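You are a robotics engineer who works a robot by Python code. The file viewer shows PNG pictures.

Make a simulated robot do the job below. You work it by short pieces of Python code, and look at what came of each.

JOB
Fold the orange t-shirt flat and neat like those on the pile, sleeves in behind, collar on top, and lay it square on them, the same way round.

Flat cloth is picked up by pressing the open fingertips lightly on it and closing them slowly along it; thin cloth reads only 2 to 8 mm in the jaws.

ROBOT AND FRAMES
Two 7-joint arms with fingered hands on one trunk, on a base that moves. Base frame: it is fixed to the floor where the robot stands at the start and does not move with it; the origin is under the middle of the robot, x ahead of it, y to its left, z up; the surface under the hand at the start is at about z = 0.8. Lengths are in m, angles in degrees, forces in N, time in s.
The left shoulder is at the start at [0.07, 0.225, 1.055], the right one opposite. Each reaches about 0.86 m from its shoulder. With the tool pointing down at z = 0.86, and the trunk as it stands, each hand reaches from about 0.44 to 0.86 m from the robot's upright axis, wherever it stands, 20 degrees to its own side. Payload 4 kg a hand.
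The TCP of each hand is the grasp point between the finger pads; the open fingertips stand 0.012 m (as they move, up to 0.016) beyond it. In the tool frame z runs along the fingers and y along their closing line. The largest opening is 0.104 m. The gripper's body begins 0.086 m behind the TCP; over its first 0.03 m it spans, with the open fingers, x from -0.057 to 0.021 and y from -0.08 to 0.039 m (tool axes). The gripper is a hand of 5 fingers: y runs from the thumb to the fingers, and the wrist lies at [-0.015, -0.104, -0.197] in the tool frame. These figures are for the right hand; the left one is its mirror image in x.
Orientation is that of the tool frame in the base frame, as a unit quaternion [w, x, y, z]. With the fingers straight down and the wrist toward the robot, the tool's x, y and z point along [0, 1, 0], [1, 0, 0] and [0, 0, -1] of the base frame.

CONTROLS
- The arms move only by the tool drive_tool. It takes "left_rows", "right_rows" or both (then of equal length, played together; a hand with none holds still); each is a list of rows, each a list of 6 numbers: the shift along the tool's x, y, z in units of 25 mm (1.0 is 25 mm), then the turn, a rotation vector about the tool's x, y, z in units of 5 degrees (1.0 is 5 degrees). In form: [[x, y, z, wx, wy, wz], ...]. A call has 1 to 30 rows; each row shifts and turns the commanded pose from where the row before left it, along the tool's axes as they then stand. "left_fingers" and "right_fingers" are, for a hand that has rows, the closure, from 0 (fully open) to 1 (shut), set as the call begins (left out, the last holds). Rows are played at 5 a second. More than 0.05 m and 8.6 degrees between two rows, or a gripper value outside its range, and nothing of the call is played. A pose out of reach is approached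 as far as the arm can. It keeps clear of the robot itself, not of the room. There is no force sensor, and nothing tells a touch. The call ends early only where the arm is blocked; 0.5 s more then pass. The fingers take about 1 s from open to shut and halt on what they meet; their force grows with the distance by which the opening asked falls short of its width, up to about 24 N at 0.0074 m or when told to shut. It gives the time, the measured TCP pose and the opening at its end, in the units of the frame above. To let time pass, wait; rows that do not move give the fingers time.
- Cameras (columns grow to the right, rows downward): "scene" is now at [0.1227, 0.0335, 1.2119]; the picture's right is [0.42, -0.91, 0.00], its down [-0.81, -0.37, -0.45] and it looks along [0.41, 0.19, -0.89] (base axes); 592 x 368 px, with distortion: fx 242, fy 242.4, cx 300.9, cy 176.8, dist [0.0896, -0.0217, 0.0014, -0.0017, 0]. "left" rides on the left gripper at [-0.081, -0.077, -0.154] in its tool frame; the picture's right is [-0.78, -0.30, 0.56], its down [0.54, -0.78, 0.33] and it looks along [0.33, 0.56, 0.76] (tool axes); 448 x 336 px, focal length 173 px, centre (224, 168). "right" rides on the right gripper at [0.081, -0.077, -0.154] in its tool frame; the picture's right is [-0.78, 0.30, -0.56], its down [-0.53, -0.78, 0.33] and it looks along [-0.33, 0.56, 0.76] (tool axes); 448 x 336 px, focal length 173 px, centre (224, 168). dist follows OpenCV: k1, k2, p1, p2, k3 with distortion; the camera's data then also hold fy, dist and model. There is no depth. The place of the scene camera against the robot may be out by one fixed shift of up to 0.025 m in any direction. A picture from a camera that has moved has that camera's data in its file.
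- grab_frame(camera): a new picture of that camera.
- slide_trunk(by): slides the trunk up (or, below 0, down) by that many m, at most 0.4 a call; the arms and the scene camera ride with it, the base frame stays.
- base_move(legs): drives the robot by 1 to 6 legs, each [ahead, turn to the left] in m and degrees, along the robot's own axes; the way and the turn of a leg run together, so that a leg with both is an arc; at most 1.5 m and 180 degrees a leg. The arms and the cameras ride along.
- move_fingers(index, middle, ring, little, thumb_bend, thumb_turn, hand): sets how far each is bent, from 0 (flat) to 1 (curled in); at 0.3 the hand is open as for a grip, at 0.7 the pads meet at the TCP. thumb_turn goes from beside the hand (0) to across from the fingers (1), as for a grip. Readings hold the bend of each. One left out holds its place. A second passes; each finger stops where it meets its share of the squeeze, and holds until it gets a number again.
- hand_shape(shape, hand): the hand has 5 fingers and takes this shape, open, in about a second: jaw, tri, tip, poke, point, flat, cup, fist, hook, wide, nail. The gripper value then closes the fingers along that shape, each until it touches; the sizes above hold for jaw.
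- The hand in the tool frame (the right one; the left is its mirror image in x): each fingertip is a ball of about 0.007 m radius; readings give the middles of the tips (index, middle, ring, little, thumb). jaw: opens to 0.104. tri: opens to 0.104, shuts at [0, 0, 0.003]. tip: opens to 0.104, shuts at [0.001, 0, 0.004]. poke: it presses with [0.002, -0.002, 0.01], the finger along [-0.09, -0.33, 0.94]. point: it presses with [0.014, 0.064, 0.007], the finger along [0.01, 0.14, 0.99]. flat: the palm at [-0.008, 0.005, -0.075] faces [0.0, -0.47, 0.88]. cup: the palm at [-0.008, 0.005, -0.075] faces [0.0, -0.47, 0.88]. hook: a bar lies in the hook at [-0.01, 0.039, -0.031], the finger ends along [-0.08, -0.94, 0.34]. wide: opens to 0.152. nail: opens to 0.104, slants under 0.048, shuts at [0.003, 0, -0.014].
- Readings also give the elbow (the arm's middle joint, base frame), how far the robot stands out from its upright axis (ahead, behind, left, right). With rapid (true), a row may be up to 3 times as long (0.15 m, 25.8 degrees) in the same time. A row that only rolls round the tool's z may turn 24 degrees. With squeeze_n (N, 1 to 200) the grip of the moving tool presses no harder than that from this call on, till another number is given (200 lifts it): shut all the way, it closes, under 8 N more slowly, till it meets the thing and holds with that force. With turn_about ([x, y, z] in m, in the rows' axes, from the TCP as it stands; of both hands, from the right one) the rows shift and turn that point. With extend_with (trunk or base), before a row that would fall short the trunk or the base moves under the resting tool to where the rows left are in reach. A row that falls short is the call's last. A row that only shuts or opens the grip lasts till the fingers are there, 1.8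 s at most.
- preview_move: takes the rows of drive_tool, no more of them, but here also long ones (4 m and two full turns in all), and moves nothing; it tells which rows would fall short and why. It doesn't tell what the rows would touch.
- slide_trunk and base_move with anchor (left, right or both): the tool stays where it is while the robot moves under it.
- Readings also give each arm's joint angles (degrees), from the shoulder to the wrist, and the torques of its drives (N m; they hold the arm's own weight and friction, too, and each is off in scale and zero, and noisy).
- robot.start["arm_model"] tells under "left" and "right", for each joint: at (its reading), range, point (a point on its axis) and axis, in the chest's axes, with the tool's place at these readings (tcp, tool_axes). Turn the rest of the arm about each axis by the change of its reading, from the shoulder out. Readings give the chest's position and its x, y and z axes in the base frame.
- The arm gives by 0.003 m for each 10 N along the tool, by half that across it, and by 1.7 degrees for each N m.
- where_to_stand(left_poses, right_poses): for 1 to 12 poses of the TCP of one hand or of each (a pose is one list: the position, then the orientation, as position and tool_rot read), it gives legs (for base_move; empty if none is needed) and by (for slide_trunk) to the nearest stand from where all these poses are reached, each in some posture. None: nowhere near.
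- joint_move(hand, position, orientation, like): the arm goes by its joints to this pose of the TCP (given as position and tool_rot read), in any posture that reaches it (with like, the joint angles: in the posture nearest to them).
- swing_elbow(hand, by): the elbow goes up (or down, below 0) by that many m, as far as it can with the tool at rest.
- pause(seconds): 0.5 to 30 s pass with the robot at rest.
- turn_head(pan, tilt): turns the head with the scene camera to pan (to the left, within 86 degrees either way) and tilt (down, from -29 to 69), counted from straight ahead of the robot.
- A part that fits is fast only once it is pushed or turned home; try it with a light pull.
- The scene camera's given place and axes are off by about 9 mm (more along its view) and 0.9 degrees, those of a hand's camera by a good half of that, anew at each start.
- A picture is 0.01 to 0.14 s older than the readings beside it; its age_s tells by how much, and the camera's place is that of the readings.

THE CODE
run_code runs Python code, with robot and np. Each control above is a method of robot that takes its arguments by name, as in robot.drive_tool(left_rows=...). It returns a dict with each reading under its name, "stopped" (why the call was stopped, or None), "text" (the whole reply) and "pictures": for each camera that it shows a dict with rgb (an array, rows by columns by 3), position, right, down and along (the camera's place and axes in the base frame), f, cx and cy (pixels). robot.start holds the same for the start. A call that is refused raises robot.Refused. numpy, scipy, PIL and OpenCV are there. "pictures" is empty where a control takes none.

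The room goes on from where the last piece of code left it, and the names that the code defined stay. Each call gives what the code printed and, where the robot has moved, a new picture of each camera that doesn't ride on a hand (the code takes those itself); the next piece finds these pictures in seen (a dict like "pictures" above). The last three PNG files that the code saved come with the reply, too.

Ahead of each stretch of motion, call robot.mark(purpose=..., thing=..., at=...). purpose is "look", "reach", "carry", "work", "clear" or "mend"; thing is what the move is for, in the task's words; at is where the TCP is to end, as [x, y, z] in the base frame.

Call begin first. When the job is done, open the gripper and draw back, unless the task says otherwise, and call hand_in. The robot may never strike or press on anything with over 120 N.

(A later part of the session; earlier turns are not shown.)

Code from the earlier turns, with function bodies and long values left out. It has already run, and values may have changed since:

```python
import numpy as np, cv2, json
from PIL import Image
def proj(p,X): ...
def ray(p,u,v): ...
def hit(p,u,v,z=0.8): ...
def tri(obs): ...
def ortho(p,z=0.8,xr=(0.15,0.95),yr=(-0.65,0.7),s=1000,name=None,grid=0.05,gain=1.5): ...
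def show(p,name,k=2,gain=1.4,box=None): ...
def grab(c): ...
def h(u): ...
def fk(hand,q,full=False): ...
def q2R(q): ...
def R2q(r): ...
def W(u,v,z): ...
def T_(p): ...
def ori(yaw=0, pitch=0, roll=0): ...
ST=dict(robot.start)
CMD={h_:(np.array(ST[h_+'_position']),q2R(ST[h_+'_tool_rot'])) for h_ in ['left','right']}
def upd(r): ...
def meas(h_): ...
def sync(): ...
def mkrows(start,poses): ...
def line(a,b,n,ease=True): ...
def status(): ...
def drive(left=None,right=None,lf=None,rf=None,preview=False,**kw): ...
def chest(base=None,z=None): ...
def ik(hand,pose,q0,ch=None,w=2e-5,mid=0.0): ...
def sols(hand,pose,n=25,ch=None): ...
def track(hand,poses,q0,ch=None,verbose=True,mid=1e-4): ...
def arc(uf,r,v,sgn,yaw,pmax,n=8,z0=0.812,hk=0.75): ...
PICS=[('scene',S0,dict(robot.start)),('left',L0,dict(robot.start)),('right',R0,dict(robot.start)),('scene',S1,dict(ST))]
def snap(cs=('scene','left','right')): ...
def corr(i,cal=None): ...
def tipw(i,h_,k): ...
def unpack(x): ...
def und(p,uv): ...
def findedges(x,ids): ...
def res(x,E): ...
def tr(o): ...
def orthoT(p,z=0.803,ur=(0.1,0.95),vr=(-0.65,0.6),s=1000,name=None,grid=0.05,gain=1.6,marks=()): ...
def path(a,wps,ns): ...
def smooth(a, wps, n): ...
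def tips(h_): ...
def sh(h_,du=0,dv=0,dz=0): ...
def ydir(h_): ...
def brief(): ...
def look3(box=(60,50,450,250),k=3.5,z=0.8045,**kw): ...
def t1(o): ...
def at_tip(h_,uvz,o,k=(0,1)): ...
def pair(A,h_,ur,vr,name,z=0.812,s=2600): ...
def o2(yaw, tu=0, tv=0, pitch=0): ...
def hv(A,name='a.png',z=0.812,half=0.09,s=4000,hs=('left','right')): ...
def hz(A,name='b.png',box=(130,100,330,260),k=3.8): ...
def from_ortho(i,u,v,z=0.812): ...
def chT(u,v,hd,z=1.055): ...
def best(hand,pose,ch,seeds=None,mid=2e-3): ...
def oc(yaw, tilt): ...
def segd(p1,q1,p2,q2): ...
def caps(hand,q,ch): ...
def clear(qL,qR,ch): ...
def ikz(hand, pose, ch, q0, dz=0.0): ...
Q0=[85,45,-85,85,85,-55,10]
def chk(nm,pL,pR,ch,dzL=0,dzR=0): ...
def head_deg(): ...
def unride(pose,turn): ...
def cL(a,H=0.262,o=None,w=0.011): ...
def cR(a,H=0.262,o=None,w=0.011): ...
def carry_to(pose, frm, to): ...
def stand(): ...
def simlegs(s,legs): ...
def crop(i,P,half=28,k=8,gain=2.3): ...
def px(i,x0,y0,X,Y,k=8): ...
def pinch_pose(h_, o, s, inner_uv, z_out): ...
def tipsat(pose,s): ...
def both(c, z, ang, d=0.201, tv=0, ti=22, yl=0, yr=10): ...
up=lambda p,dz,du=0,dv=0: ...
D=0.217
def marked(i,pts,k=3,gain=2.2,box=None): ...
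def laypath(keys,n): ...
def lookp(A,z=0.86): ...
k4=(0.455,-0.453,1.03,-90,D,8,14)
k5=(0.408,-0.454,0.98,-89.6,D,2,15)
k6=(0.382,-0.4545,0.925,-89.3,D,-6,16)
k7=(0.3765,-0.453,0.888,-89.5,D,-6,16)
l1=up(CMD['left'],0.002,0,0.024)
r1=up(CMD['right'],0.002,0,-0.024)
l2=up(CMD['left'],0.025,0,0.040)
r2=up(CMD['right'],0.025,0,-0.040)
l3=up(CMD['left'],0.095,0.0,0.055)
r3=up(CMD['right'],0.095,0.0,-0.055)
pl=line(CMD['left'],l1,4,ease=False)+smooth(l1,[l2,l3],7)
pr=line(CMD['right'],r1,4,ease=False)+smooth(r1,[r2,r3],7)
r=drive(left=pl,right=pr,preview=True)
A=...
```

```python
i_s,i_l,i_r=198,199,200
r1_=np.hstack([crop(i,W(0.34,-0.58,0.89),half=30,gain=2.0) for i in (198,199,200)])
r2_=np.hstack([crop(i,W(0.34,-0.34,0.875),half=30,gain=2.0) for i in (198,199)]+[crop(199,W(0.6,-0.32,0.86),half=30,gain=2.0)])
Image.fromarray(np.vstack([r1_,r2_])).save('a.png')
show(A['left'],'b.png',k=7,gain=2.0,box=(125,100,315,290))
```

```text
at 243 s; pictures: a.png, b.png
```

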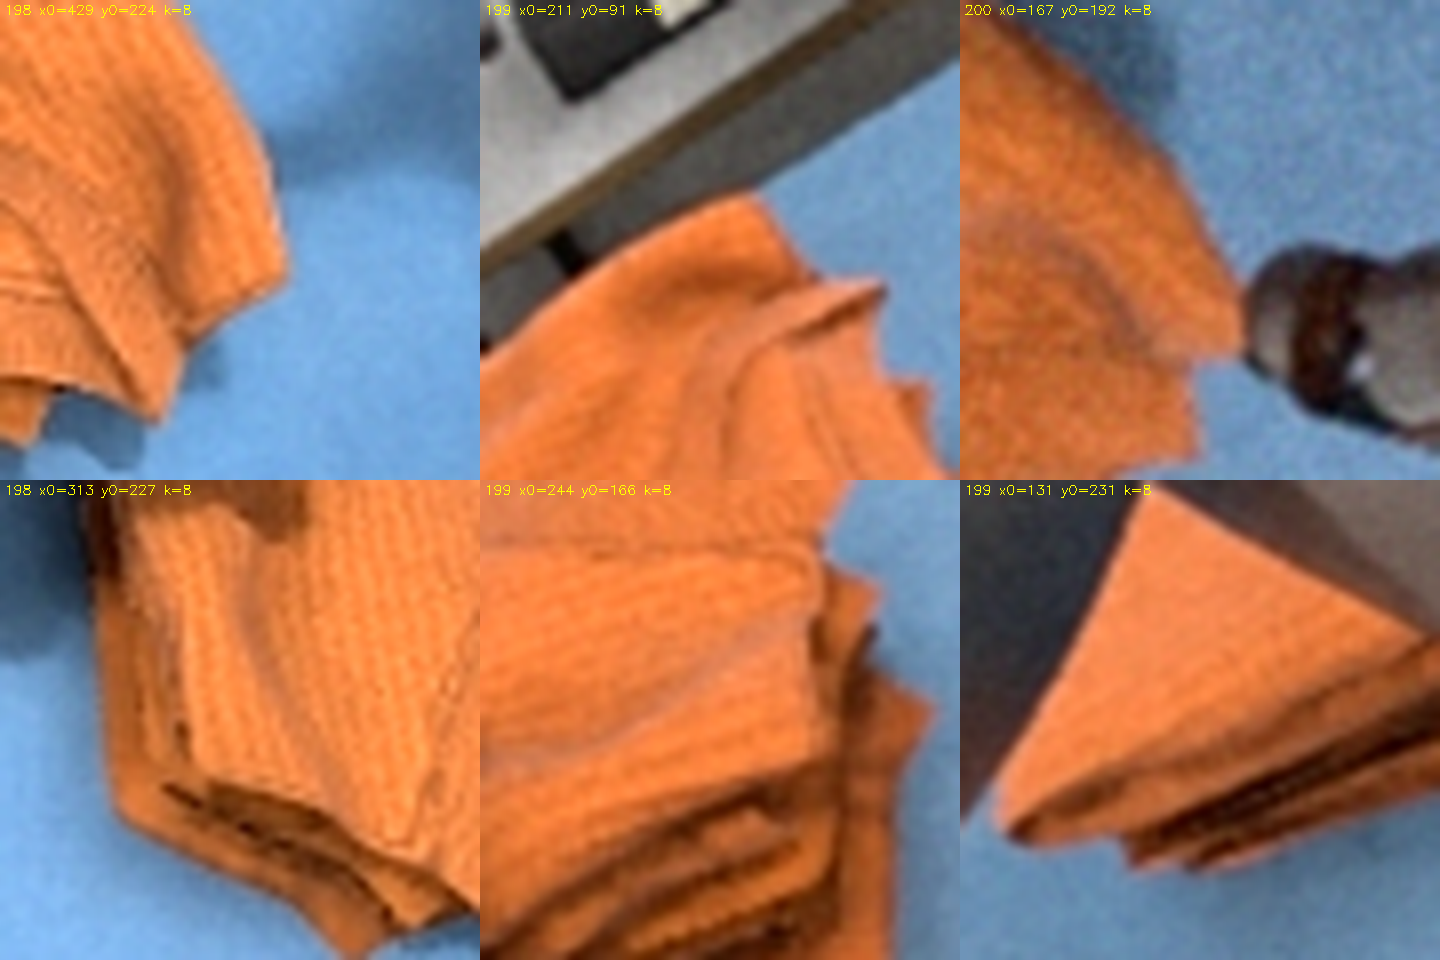

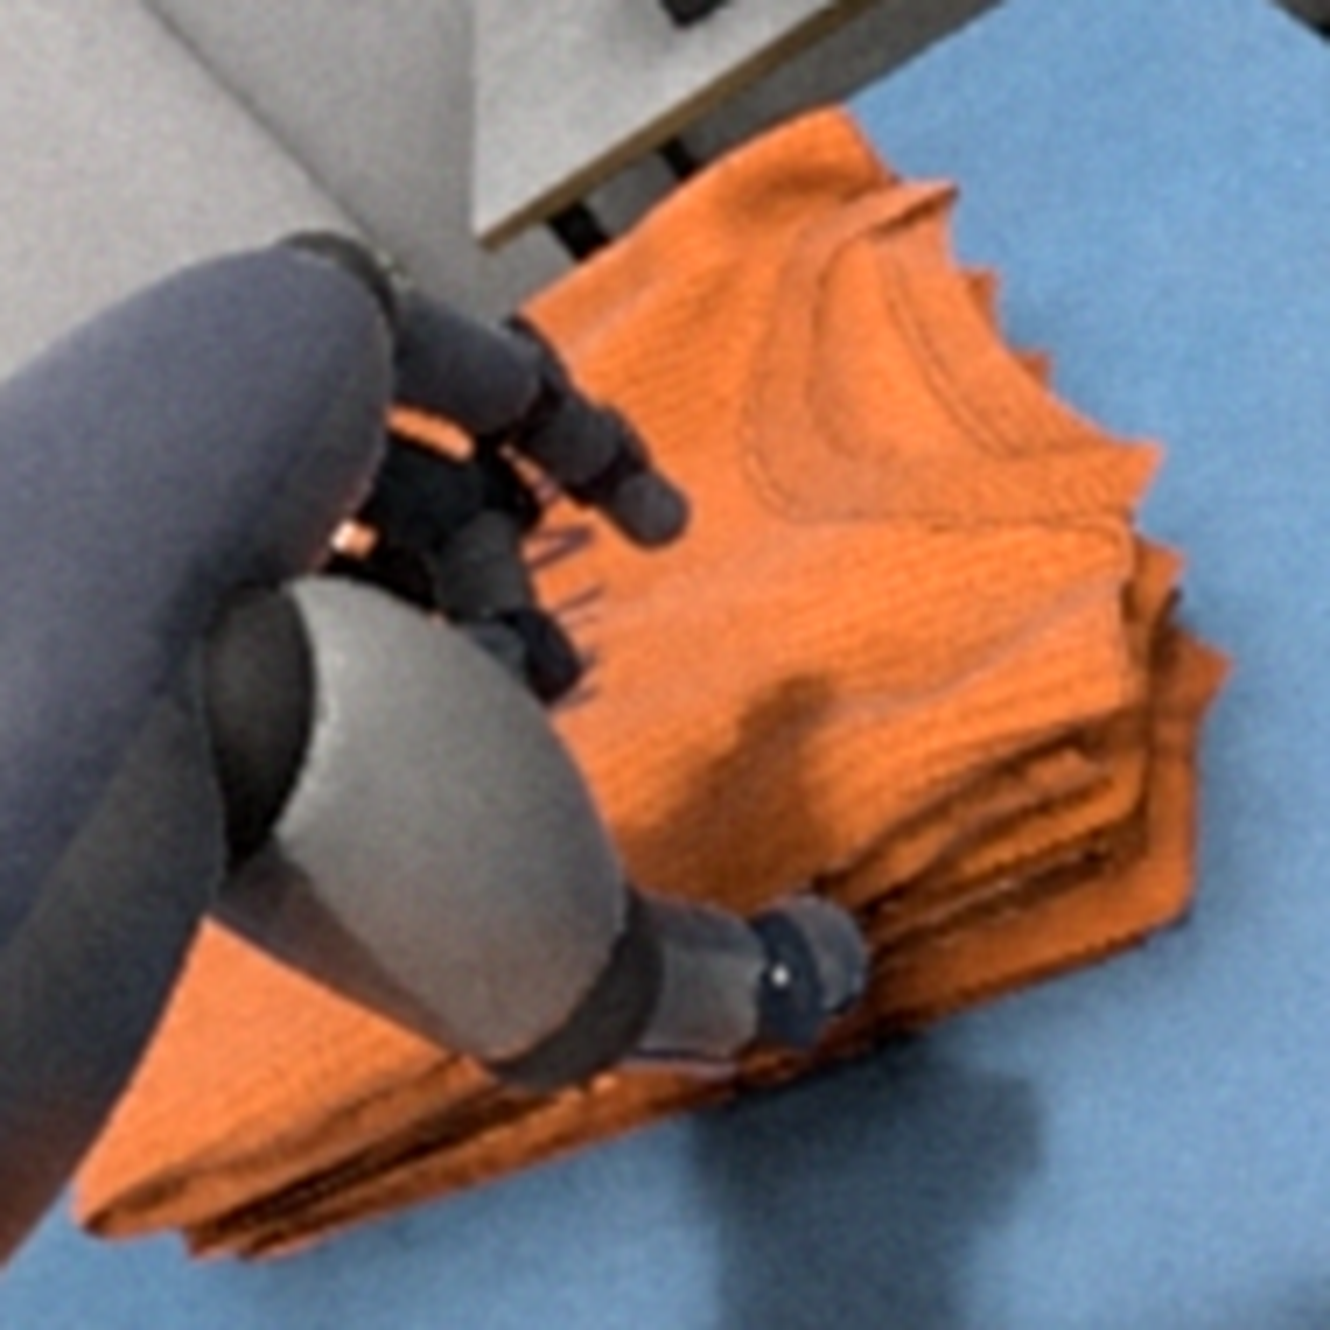

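```python
print('R shoulder',t1([px(198,429,224,288,280),px(199,211,91,757-480,193),px(200,167,192,1240-960,352)]))
print('R collar tip',t1([px(198,429,224,160,424),px(199,211,91,888-480,286),px(200,167,192,1200-960,455)]))
print('L shoulder',t1([px(198,313,227,205,778-480),px(199,244,166,815-480,755-480)]))
print('L collar tip',t1([(198,260+586/5-.5,60+1118/5-.5),(199,125+1163/7-.5,100+445/7-.5)]))
print('far L corner',t1([(198,260+291/5-.5,60+490/5-.5),px(199,131,231,997-960,812-480)]))
# heights over the print and collar by a plane sweep between the scene camera and the right hand's camera
def gray(i,z,s=1000):
    im=orthoT(corr(i),z=z,ur=(0.28,0.68),vr=(-0.62,-0.28),s=s,grid=10,gain=2.0).astype(np.float32)
    return im[...,0]*0.5+im[...,1]*0.5, (im[...,0]>im[...,2]*0.8)&(im.sum(2)>30)
zs=np.arange(0.85,0.915,0.002)
def sweep(i,j,w=25):
    S=[]
    for z in zs:
        a,ma=gray(i,z); b,mb=gray(j,z)
        a=cv2.GaussianBlur(a,(0,0),1.2)-cv2.GaussianBlur(a,(0,0),6); b=cv2.GaussianBlur(b,(0,0),1.2)-cv2.GaussianBlur(b,(0,0),6)
        f=lambda x:cv2.blur(x,(w,w)); n=f(a*b)/np.sqrt(f(a*a)*f(b*b)+1e-3); n[f((ma&mb).astype(np.float32))<0.97]=-1; S.append(n)
    S=np.array(S); return zs[S.argmax(0)],S.max(0)
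for pr_ in [(198,200),(198,191),(195,197)][::2]:
    Zm,C=sweep(*pr_); print(pr_)
    for r_ in range(80,380,25):
        print(f'u={0.68-r_/1000:.3f}',' '.join((f'{Zm[r_,c_]*1000-853:4.0f}' if C[r_,c_]>0.6 else '   .') for c_ in range(40,330,20)))
```

```text
R shoulder (array([ 0.3258, -0.5713,  0.9058]), array([0.0034, 0.0023, 0.0045]))
R collar tip (array([ 0.303 , -0.5499,  0.8669]), array([0.0018, 0.0012, 0.001 ]))
L shoulder (array([ 0.326 , -0.3254,  0.8777]), array([0.0001, 0.0001]))
L collar tip (array([ 0.2906, -0.402 ,  0.8626]), array([0.0011, 0.0011]))
far L corner (array([ 0.63  , -0.3022,  0.892 ]), array([0.0001, 0.0001]))
(198, 200)
u=0.600    .    .    .    .    .    .    .    .    .    .    .    .    .    .    .
u=0.575    .    .    .    .    .    .    .    .    .    .    .    .    .    .    .
u=0.550    .    .    .    .    .    .    .    .    .    .    .   41    .    .    .
u=0.525    .    .    .    .    .    .    .    .    .    .   43   43    .    .    .
u=0.500    .    .    .    .    .    .    .    .    .   47   43   43    .    .    .
u=0.475    .    .    .    .    .    .    .   21    .   47   47   43    .    .    .
u=0.450    .    .    .    .    .    .    .   19    .    .   47    .    .    .    .
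u=0.425    .    .    .    .    .    .    .   19    .    .    .    .    .    .    .
u=0.400    .    .    .    .    .    .   15   17    .    .    .    .    .    .    .
u=0.375    .    .    .    .    .    .   15   19   21   25    .    .    .    .    .
u=0.350    .    .    .    .    .    .    .   17    .   25    .    .   51    .    .
u=0.325    .    .    .    .    .    .    .    9    .    .    .    .    .    .    .
(195, 197)
u=0.600    .    .    .    .    .    .    .    .    .    .    .    .    .    .    .
u=0.575    .    .    .    .    .    .    .    .    .    .    .    .    .    .    .
u=0.550    .    .    .    .    .    .    .    .    .    .    .    .    .    .    .
u=0.525    .    .    .    .    .    .    .    .    .    .   47   45   55    .    .
u=0.500    .    .    .    .    .    .    .    .    .   49   47   45   51    .    .
u=0.475    .    .    .    .    .    .    1   21    .   49   53    .   55    .    .
u=0.450    .    .    .    .    .    .    .   21    .    .   49    .   53    .    .
u=0.425    .    .    .    .    .    .    .   21    .    .    .    .   53    .    .
u=0.400    .    .    .    .    .    .   21    .    .    .    .    .    .    .    .
u=0.375    .    .    .    .    .    .   25   25   27   31    .    .    .    .    .
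u=0.350    .    .    .    .    .    .   19    .    .    .    .    .    .    .    .
u=0.325    .    .    .    .    .    .    .    .    .    .    .    .    .    .    .
at 243 s; pictures: none, as the robot has not moved
```

```python
orthoT(corr(116),z=0.81,ur=(0.32,0.74),vr=(-0.32,0.5),s=1800,name='a.png',gain=2.0)
orthoT(corr(108),z=0.81,ur=(0.32,0.74),vr=(-0.32,0.5),s=1800,name='b.png',gain=2.0)
ids=[i for i in range(108,132) if PICS[i][0]!='scene']
print([(i,PICS[i][0]) for i in ids])
ims=[np.clip(PICS[i][1]['rgb']*2.0,0,255).astype(np.uint8) for i in ids[:12]]
Image.fromarray(np.vstack([np.hstack(ims[k:k+4]) for k in (0,4,8)])).save('c.png')
```

```text
[(109, 'left'), (110, 'right'), (112, 'left'), (113, 'right'), (114, 'left'), (115, 'right'), (118, 'left'), (119, 'right'), (121, 'left'), (122, 'right'), (124, 'left'), (125, 'right'), (127, 'left'), (128, 'right'), (130, 'left'), (131, 'right')]
at 243 s; pictures: a.png, b.png, c.png
```

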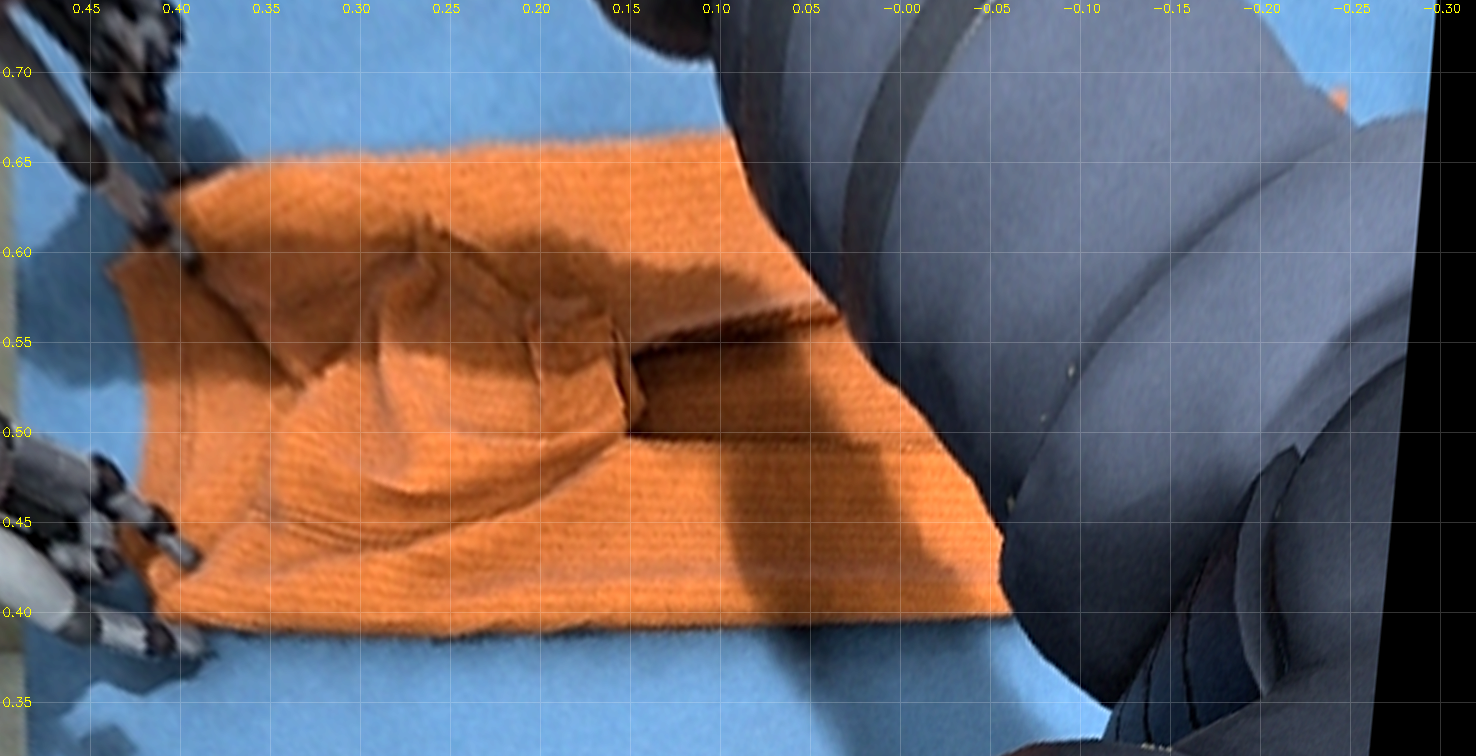

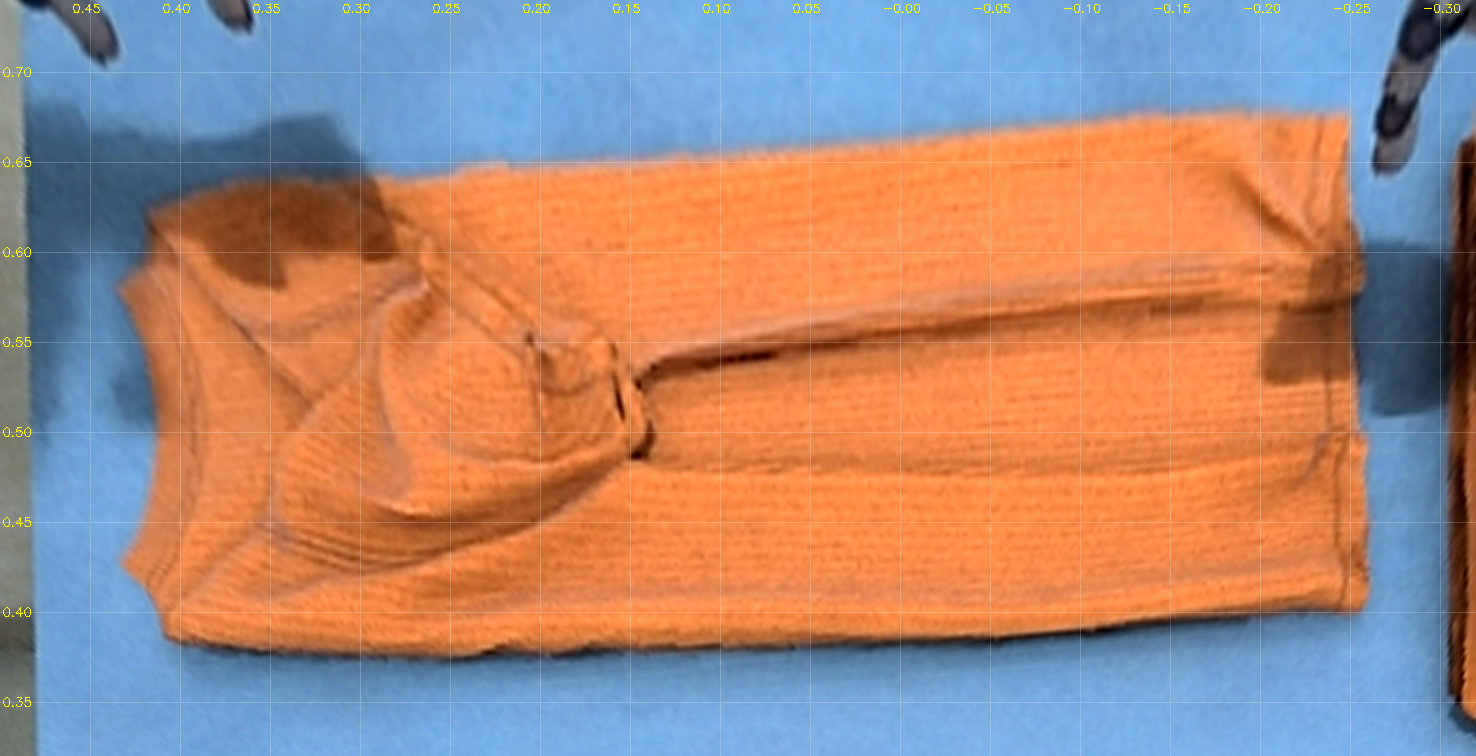

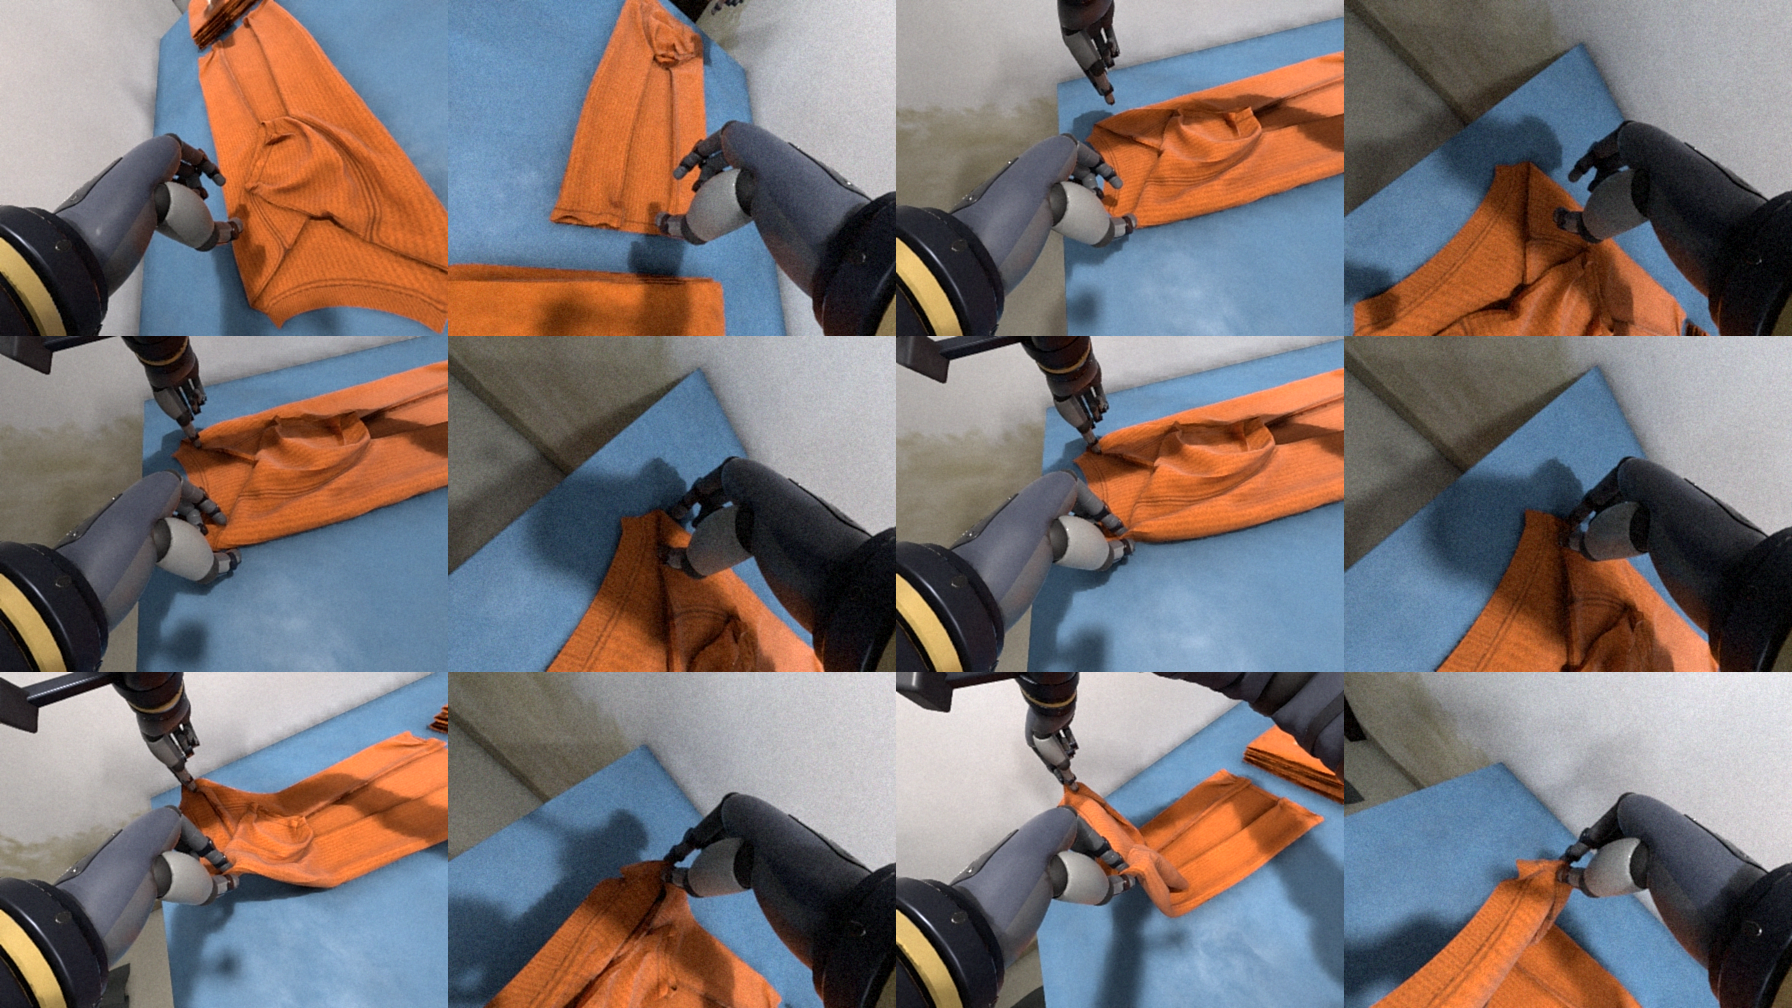

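```python
def sweep2(ids,ur,vr,zs,w=25,s=1000):
    S=[]
    for z in zs:
        G=[]
        for i in ids:
            im=orthoT(corr(i),z=z,ur=ur,vr=vr,s=s,grid=10,gain=2.0).astype(np.float32)
            a=im[...,0]*0.5+im[...,1]*0.5; m=(im[...,0]>im[...,2]*0.9)&(im.sum(2)>60)
            G.append((cv2.GaussianBlur(a,(0,0),1.2)-cv2.GaussianBlur(a,(0,0),6),m))
        f=lambda x:cv2.blur(x,(w,w)); N=0; C=0
        for k in range(len(G)):
            for l in range(k):
                (a,ma),(b,mb)=G[k],G[l]
                ok=f((ma&mb).astype(np.float32))>0.97
                N=N+ok*f(a*b)/np.sqrt(f(a*a)*f(b*b)+1e-3); C=C+ok
        S.append(N/np.maximum(C,1))
    S=np.array(S); return zs[S.argmax(0)],S.max(0)
Zm,C=sweep2([156,157,159,161,152],(0.36,0.70),(-0.32,0.08),np.arange(0.80,0.865,0.002))
print('v=     ',' '.join(f'{0.08-c_/1000:5.2f}' for c_ in range(60,380,20)))
for r_ in range(40,320,15):
    print(f'u={0.70-r_/1000:.3f}',' '.join((f'{Zm[r_,c_]*1000-800:5.0f}' if C[r_,c_]>0.45 else '    .') for c_ in range(60,380,20)))
# white stripe now: scene camera against its true straight line
p=corr(198); rgb=p['rgb'].astype(int); m=(rgb[...,2]>110)&(rgb[...,0]>130); m[:165]=0; m[186:]=0; m[:,:345]=0; m[:,410:]=0
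for x in range(350,405,5):
    ys=np.where(m[:,x])[0]
    if len(ys):
        d=ray(p,x,ys.mean()); o=T_(p['position']); d=T_(d); t=(0.560-o[0])/d[0]; print(x,(o+t*d).round(3))
```

```text
v=       0.02  0.00 -0.02 -0.04 -0.06 -0.08 -0.10 -0.12 -0.14 -0.16 -0.18 -0.20 -0.22 -0.24 -0.26 -0.28
u=0.660    24    24     .     .     .    24    28    24    28    26    24    22    20    28     .     .
u=0.645    38    40    40     .     .     .     .    38    42    40    40    38    40    46    26     .
u=0.630    48    56     .     .     .     .     .     .     .     .     .     .    28     .    26     .
u=0.615     .     .    34    36    42    42    36    36    38     .     .     .    34    28    24     .
u=0.600     .     .    34    36    38    38    40    40    38     .     .     .     .    28    22     .
u=0.585     .     .    36    38    40    38    40    40    38     .     .    20     .    26    20     .
u=0.570     .     .    38    38    40    40    40    38    30     .     .    18     .    24    34     .
u=0.555     .     .    38    38    38    36    36    22    18     .     .    12     .     .    46     .
u=0.540     .     .    34    30    24    22    22    20    18     .     .    12     .     .    20     .
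u=0.525     .     .    24    26    22    22    26    24    20     .     .     .    18     .    14     .
u=0.510     .     .    18    20    16    22    30    28    24     .     .     .     .     .    14     .
u=0.495     .     .    20    20    20    24    32    30    26    28     .     .    26     .    18     .
u=0.480     .    20    26    26    24    26    32    28    30    28    32     .    34     .    22     .
u=0.465     .     .    30    32    30    30    32    32    30    44    34    32    28    28    30     .
u=0.450     .     .    32    34    34    24    36    36    38     .     .    36    36    44    36     .
u=0.435     .     .     .    40     .     .     .    54     .     .     .     .    52    56     .     .
u=0.420     0    30     .     .     .     .     .     .     .     .     .    64     0     8    32     .
u=0.405    30    20    20    20    18    20    20    20    20    20    32    22    36    12     .     .
u=0.390    36    28    26    26    28    26    44    52    54    52    52    58     .     .     .     .
350 [ 0.56  -0.387  0.885]
355 [ 0.56  -0.402  0.878]
360 [ 0.56  -0.417  0.874]
365 [ 0.56  -0.431  0.871]
370 [ 0.56  -0.444  0.875]
375 [ 0.56  -0.457  0.879]
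380 [ 0.56  -0.468  0.888]
385 [ 0.56  -0.48   0.896]
390 [ 0.56  -0.492  0.9  ]
395 [ 0.56  -0.505  0.899]
400 [ 0.56  -0.52   0.895]
at 243 s; pictures: none, as the robot has not moved
```

```python
robot.mark(purpose='work',thing='pat the folded orange t-shirt flat',at=W(0.53,-0.53,0.82).tolist())
r=upd(robot.hand_shape(shape='flat',hand='right')); print(r['stopped'],ST['right_fingertips'],ST['right_bend'])
n_=np.array([0,-0.47,0.88]); n_/=np.linalg.norm(n_); f_=np.array([0,n_[2],-n_[1]])
for t in ST['right_fingertips']+[[-0.008,0.005,-0.075],[-0.015,-0.104,-0.197],[0.081,-0.077,-0.154]]:
    t=np.array(t); print('x',round(t[0],3),'f',round(t@f_,3),'n',round(t@n_,3))
A=snap(); show(A['scene'],'a.png',k=6,gain=2.0,box=(420,70,592,270))
Image.fromarray(np.hstack([np.clip(A[c]['rgb']*2.1,0,255).astype(np.uint8) for c in ['left','right']])).resize((1568,588),Image.LANCZOS).save('b.png')
```

```text
None [[0.0107, 0.0935, -0.0219], [-0.0101, 0.1038, -0.0168], [-0.0324, 0.0917, -0.0186], [-0.0568, 0.0664, -0.0281], [0.0457, 0.0532, -0.0461]] [0.02, 0.01, 0.05, 0.16, 0.33, 0.13]
x 0.011 f 0.072 n -0.063
x -0.01 f 0.084 n -0.064
x -0.032 f 0.072 n -0.06
x -0.057 f 0.045 n -0.056
x 0.046 f 0.025 n -0.066
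x -0.008 f -0.031 n -0.069
x -0.015 f -0.185 n -0.125
x 0.081 f -0.14 n -0.1
{'scene': 201, 'left': 202, 'right': 203}
at 244 s; pictures: scene, a.png, b.png
```

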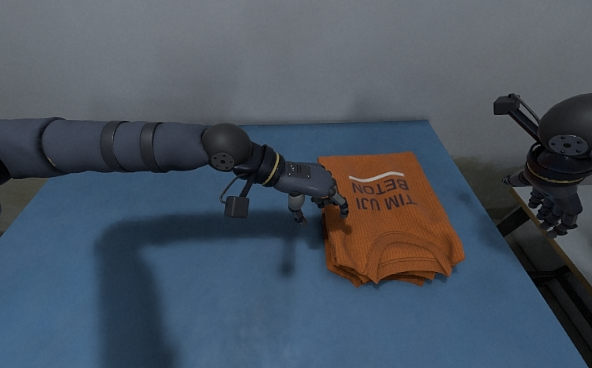

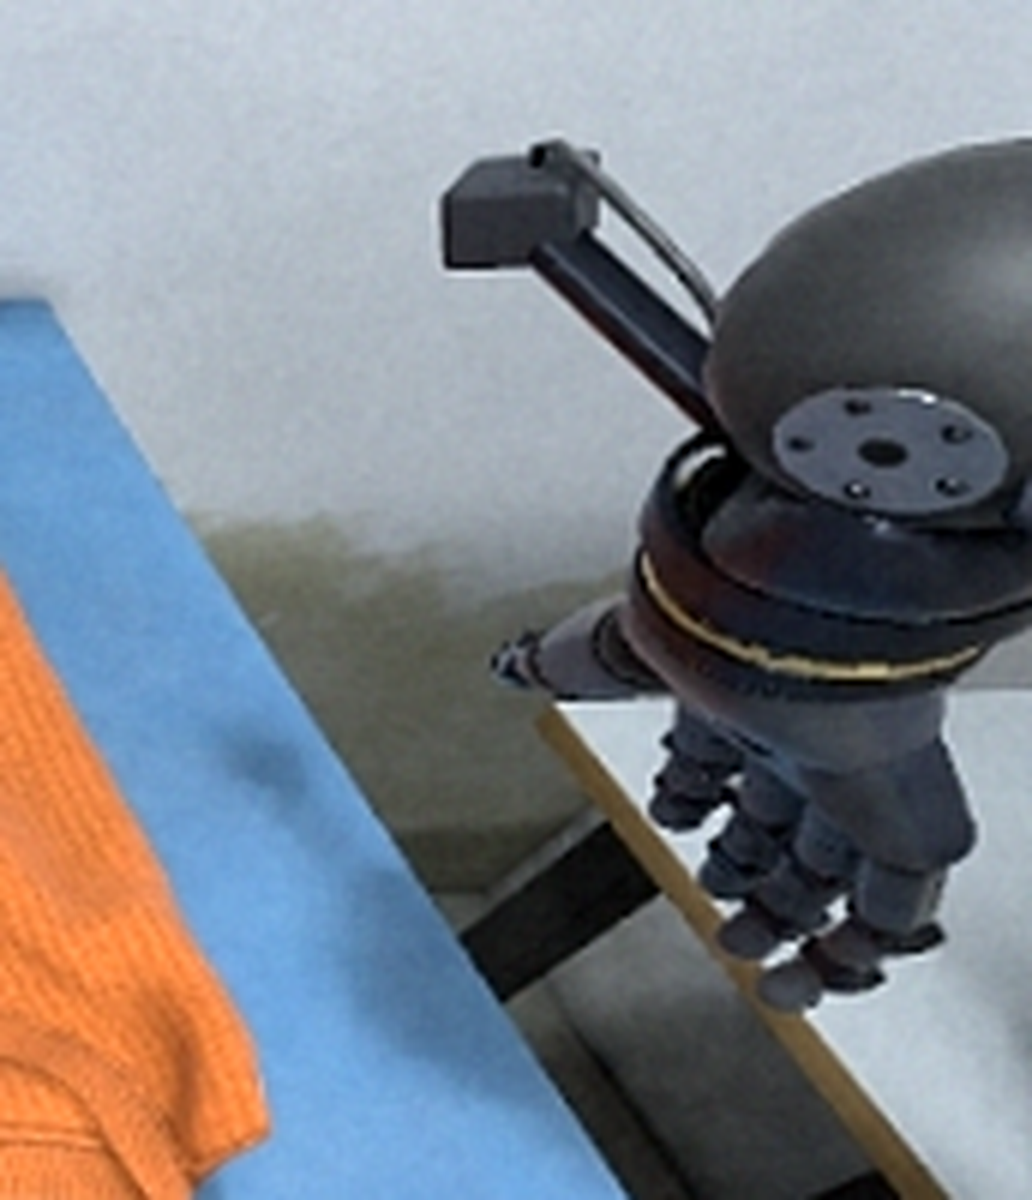

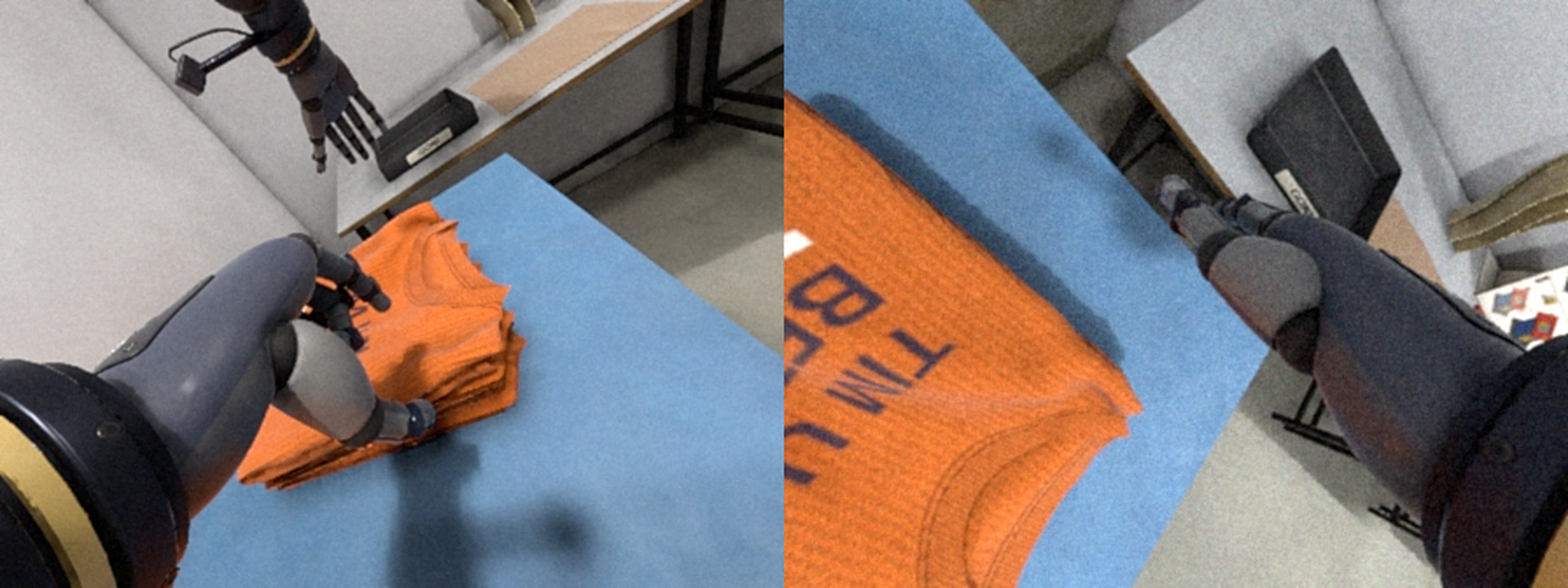

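```python
def patpose(u_,v_,zc,yaw,pitch=28,h_='right'):
    # the middle of the fingers' underside at (u,v,zc)
    o=ori(yaw,pitch); sx=1 if h_=='right' else -1
    c=np.array([-0.012*sx,0,0])+0.035*f_-0.057*n_
    return (W(u_,v_,zc)-o.apply(c),o)
for yaw in (0,15,30):
    for (u_,v_) in ((0.57,-0.53),(0.40,-0.545)):
        P_=patpose(u_,v_,0.872,yaw)
        q,e,el=ik('right',P_,ST['right_joint angles'])
        q2,e2=ikz('right',P_,chest(),Q0,0.05)
        print(yaw,u_,q.round(0),round(e,4),T_(el).round(3),'|',q2.round(0),round(e2,4))
pa=patpose(0.555,-0.532,0.872,10); pb=patpose(0.40,-0.545,0.872,15)
r=drive(right=[up(pa,0.07),pa,up(pa,0.05),up(pb,0.06),pb],preview=True)
```

```text
0 0.57 [  70.   54. -114.  104.  -22.  -46.  114.] 0.0 [ 0.182 -0.721  1.122] | [  69.   54. -113.  104.  -22.  -46.  114.] 0.0
0 0.4 [  68.   72. -130.  127.  -44.  -58.  121.] 0.0 [ 0.083 -0.76   1.145] | [ 38.  76. -96. 127. -43. -52. 113.] 0.0
15 0.57 [ 53.  61. -89.  99. -28. -19. 103.] 0.0001 [ 0.129 -0.735  1.092] | [  66.   60. -106.   99.  -38.  -23.  119.] 0.0
15 0.4 [  70.   80. -127.  122.  -62.  -35.  130.] 0.0001 [ 0.044 -0.767  1.163] | [ -4.  79. -47. 122. -56. -24. 117.] 0.0
30 0.57 [ 54.  61. -88.  89.  21.   6.  48.] 0.0 [ 0.13  -0.736  1.097] | [  65.   60. -103.   89.   57.   10.   17.] 0.0
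30 0.4 [ 12.  83. -60. 113.  62.  14.  -3.] 0.0002 [ 0.002 -0.764  1.144] | [-14.  78. -31. 113.  39.   9.  16.] 0.0
every row is in reach
right fingertips at the last pose, as now bent (base frame): [[0.522, -0.418, 0.878], [0.542, -0.433, 0.879], [0.542, -0.458, 0.875], [0.528, -0.491, 0.871], [0.463, -0.407, 0.88]]
at 244 s; pictures: scene
```

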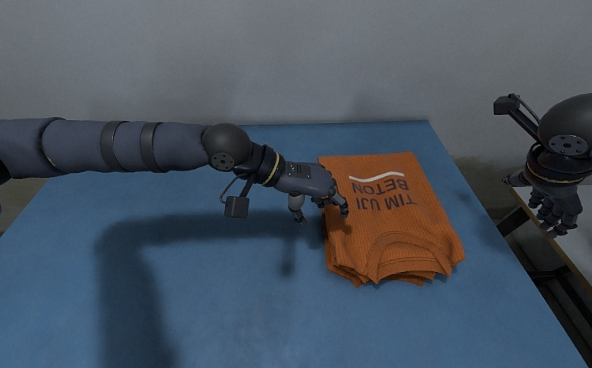

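```python
def patpose(u_,v_,zc,yaw,pitch=28,h_='right',roll=-3):
    sx=1 if h_=='right' else -1; o=ori(yaw,pitch,roll*sx)
    c=np.array([-0.012*sx,0,0])+0.035*f_-0.057*n_
    return (W(u_,v_,zc)-o.apply(c),o)
pa=patpose(0.555,-0.530,0.873,3)
pr=smooth(CMD['right'],[up(pa,0.06)],17)+line(up(pa,0.06),pa,6)
pts_=np.array(ST['right_fingertips']+[[0.081,-0.077,-0.154]])
print([round(float(min((p[0]+p[1].apply(pts_))[:,2])),3) for p in pr])
print(np.abs(np.array(mkrows(CMD['right'],pr))).max(0).round(2))
r=drive(right=pr,preview=True)
if 'short' not in r['text']:
    robot.mark(purpose='work',thing='pat the folded orange t-shirt flat',at=pa[0].tolist())
    drive(right=pr); status(); print(tips('right').round(3))
    A=snap(); lookp(A,z=0.872)
```

```text
[0.968, 0.966, 0.965, 0.963, 0.961, 0.959, 0.957, 0.955, 0.952, 0.95, 0.948, 0.946, 0.943, 0.94, 0.938, 0.936, 0.934, 0.927, 0.917, 0.904, 0.892, 0.881, 0.874]
[0.48 0.23 0.44 0.62 0.12 1.24]
every row is in reach
right fingertips at the last pose, as now bent (base frame): [[0.679, -0.379, 0.878], [0.695, -0.398, 0.88], [0.689, -0.422, 0.877], [0.668, -0.452, 0.874], [0.625, -0.355, 0.879]]
left uvz [ 0.3767 -0.289   0.9827] err mm [ 1.1  0.5 -0.3] rot err 0.36 gap 0.0657 bend [0.45, 0.93, 0.95, 0.96, 0.44, 1.0]
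    q [81.1, 42.4, -91.2, 121.8, 88.3, -34.6, -1.7] tq [10.16, 0.34, 6.52, -1.03, 0.26, 1.03, -0.04]
right uvz [ 0.5184 -0.5213  0.8161] err mm [-1.3  0.3  0.5] rot err 0.29 gap 0.0959 bend [0.0, 0.0, 0.0, 0.0, 0.7, 0.0]
    q [68.6, 56.5, -112.7, 107.5, -23.0, -46.7, 110.2] tq [12.7, 3.05, 4.57, 1.54, -0.46, -0.35, 0.01]
clock 248.7 stopped None base [0.0339, -0.2013, 2.7] chest z 1.1995
[[ 0.592 -0.504  0.882]
 [ 0.603 -0.526  0.884]
 [ 0.594 -0.548  0.884]
 [ 0.569 -0.572  0.886]
 [ 0.546 -0.477  0.882]]
{'scene': 204, 'left': 205, 'right': 206}
at 249 s; pictures: scene, a.png, b.png, c.png
```

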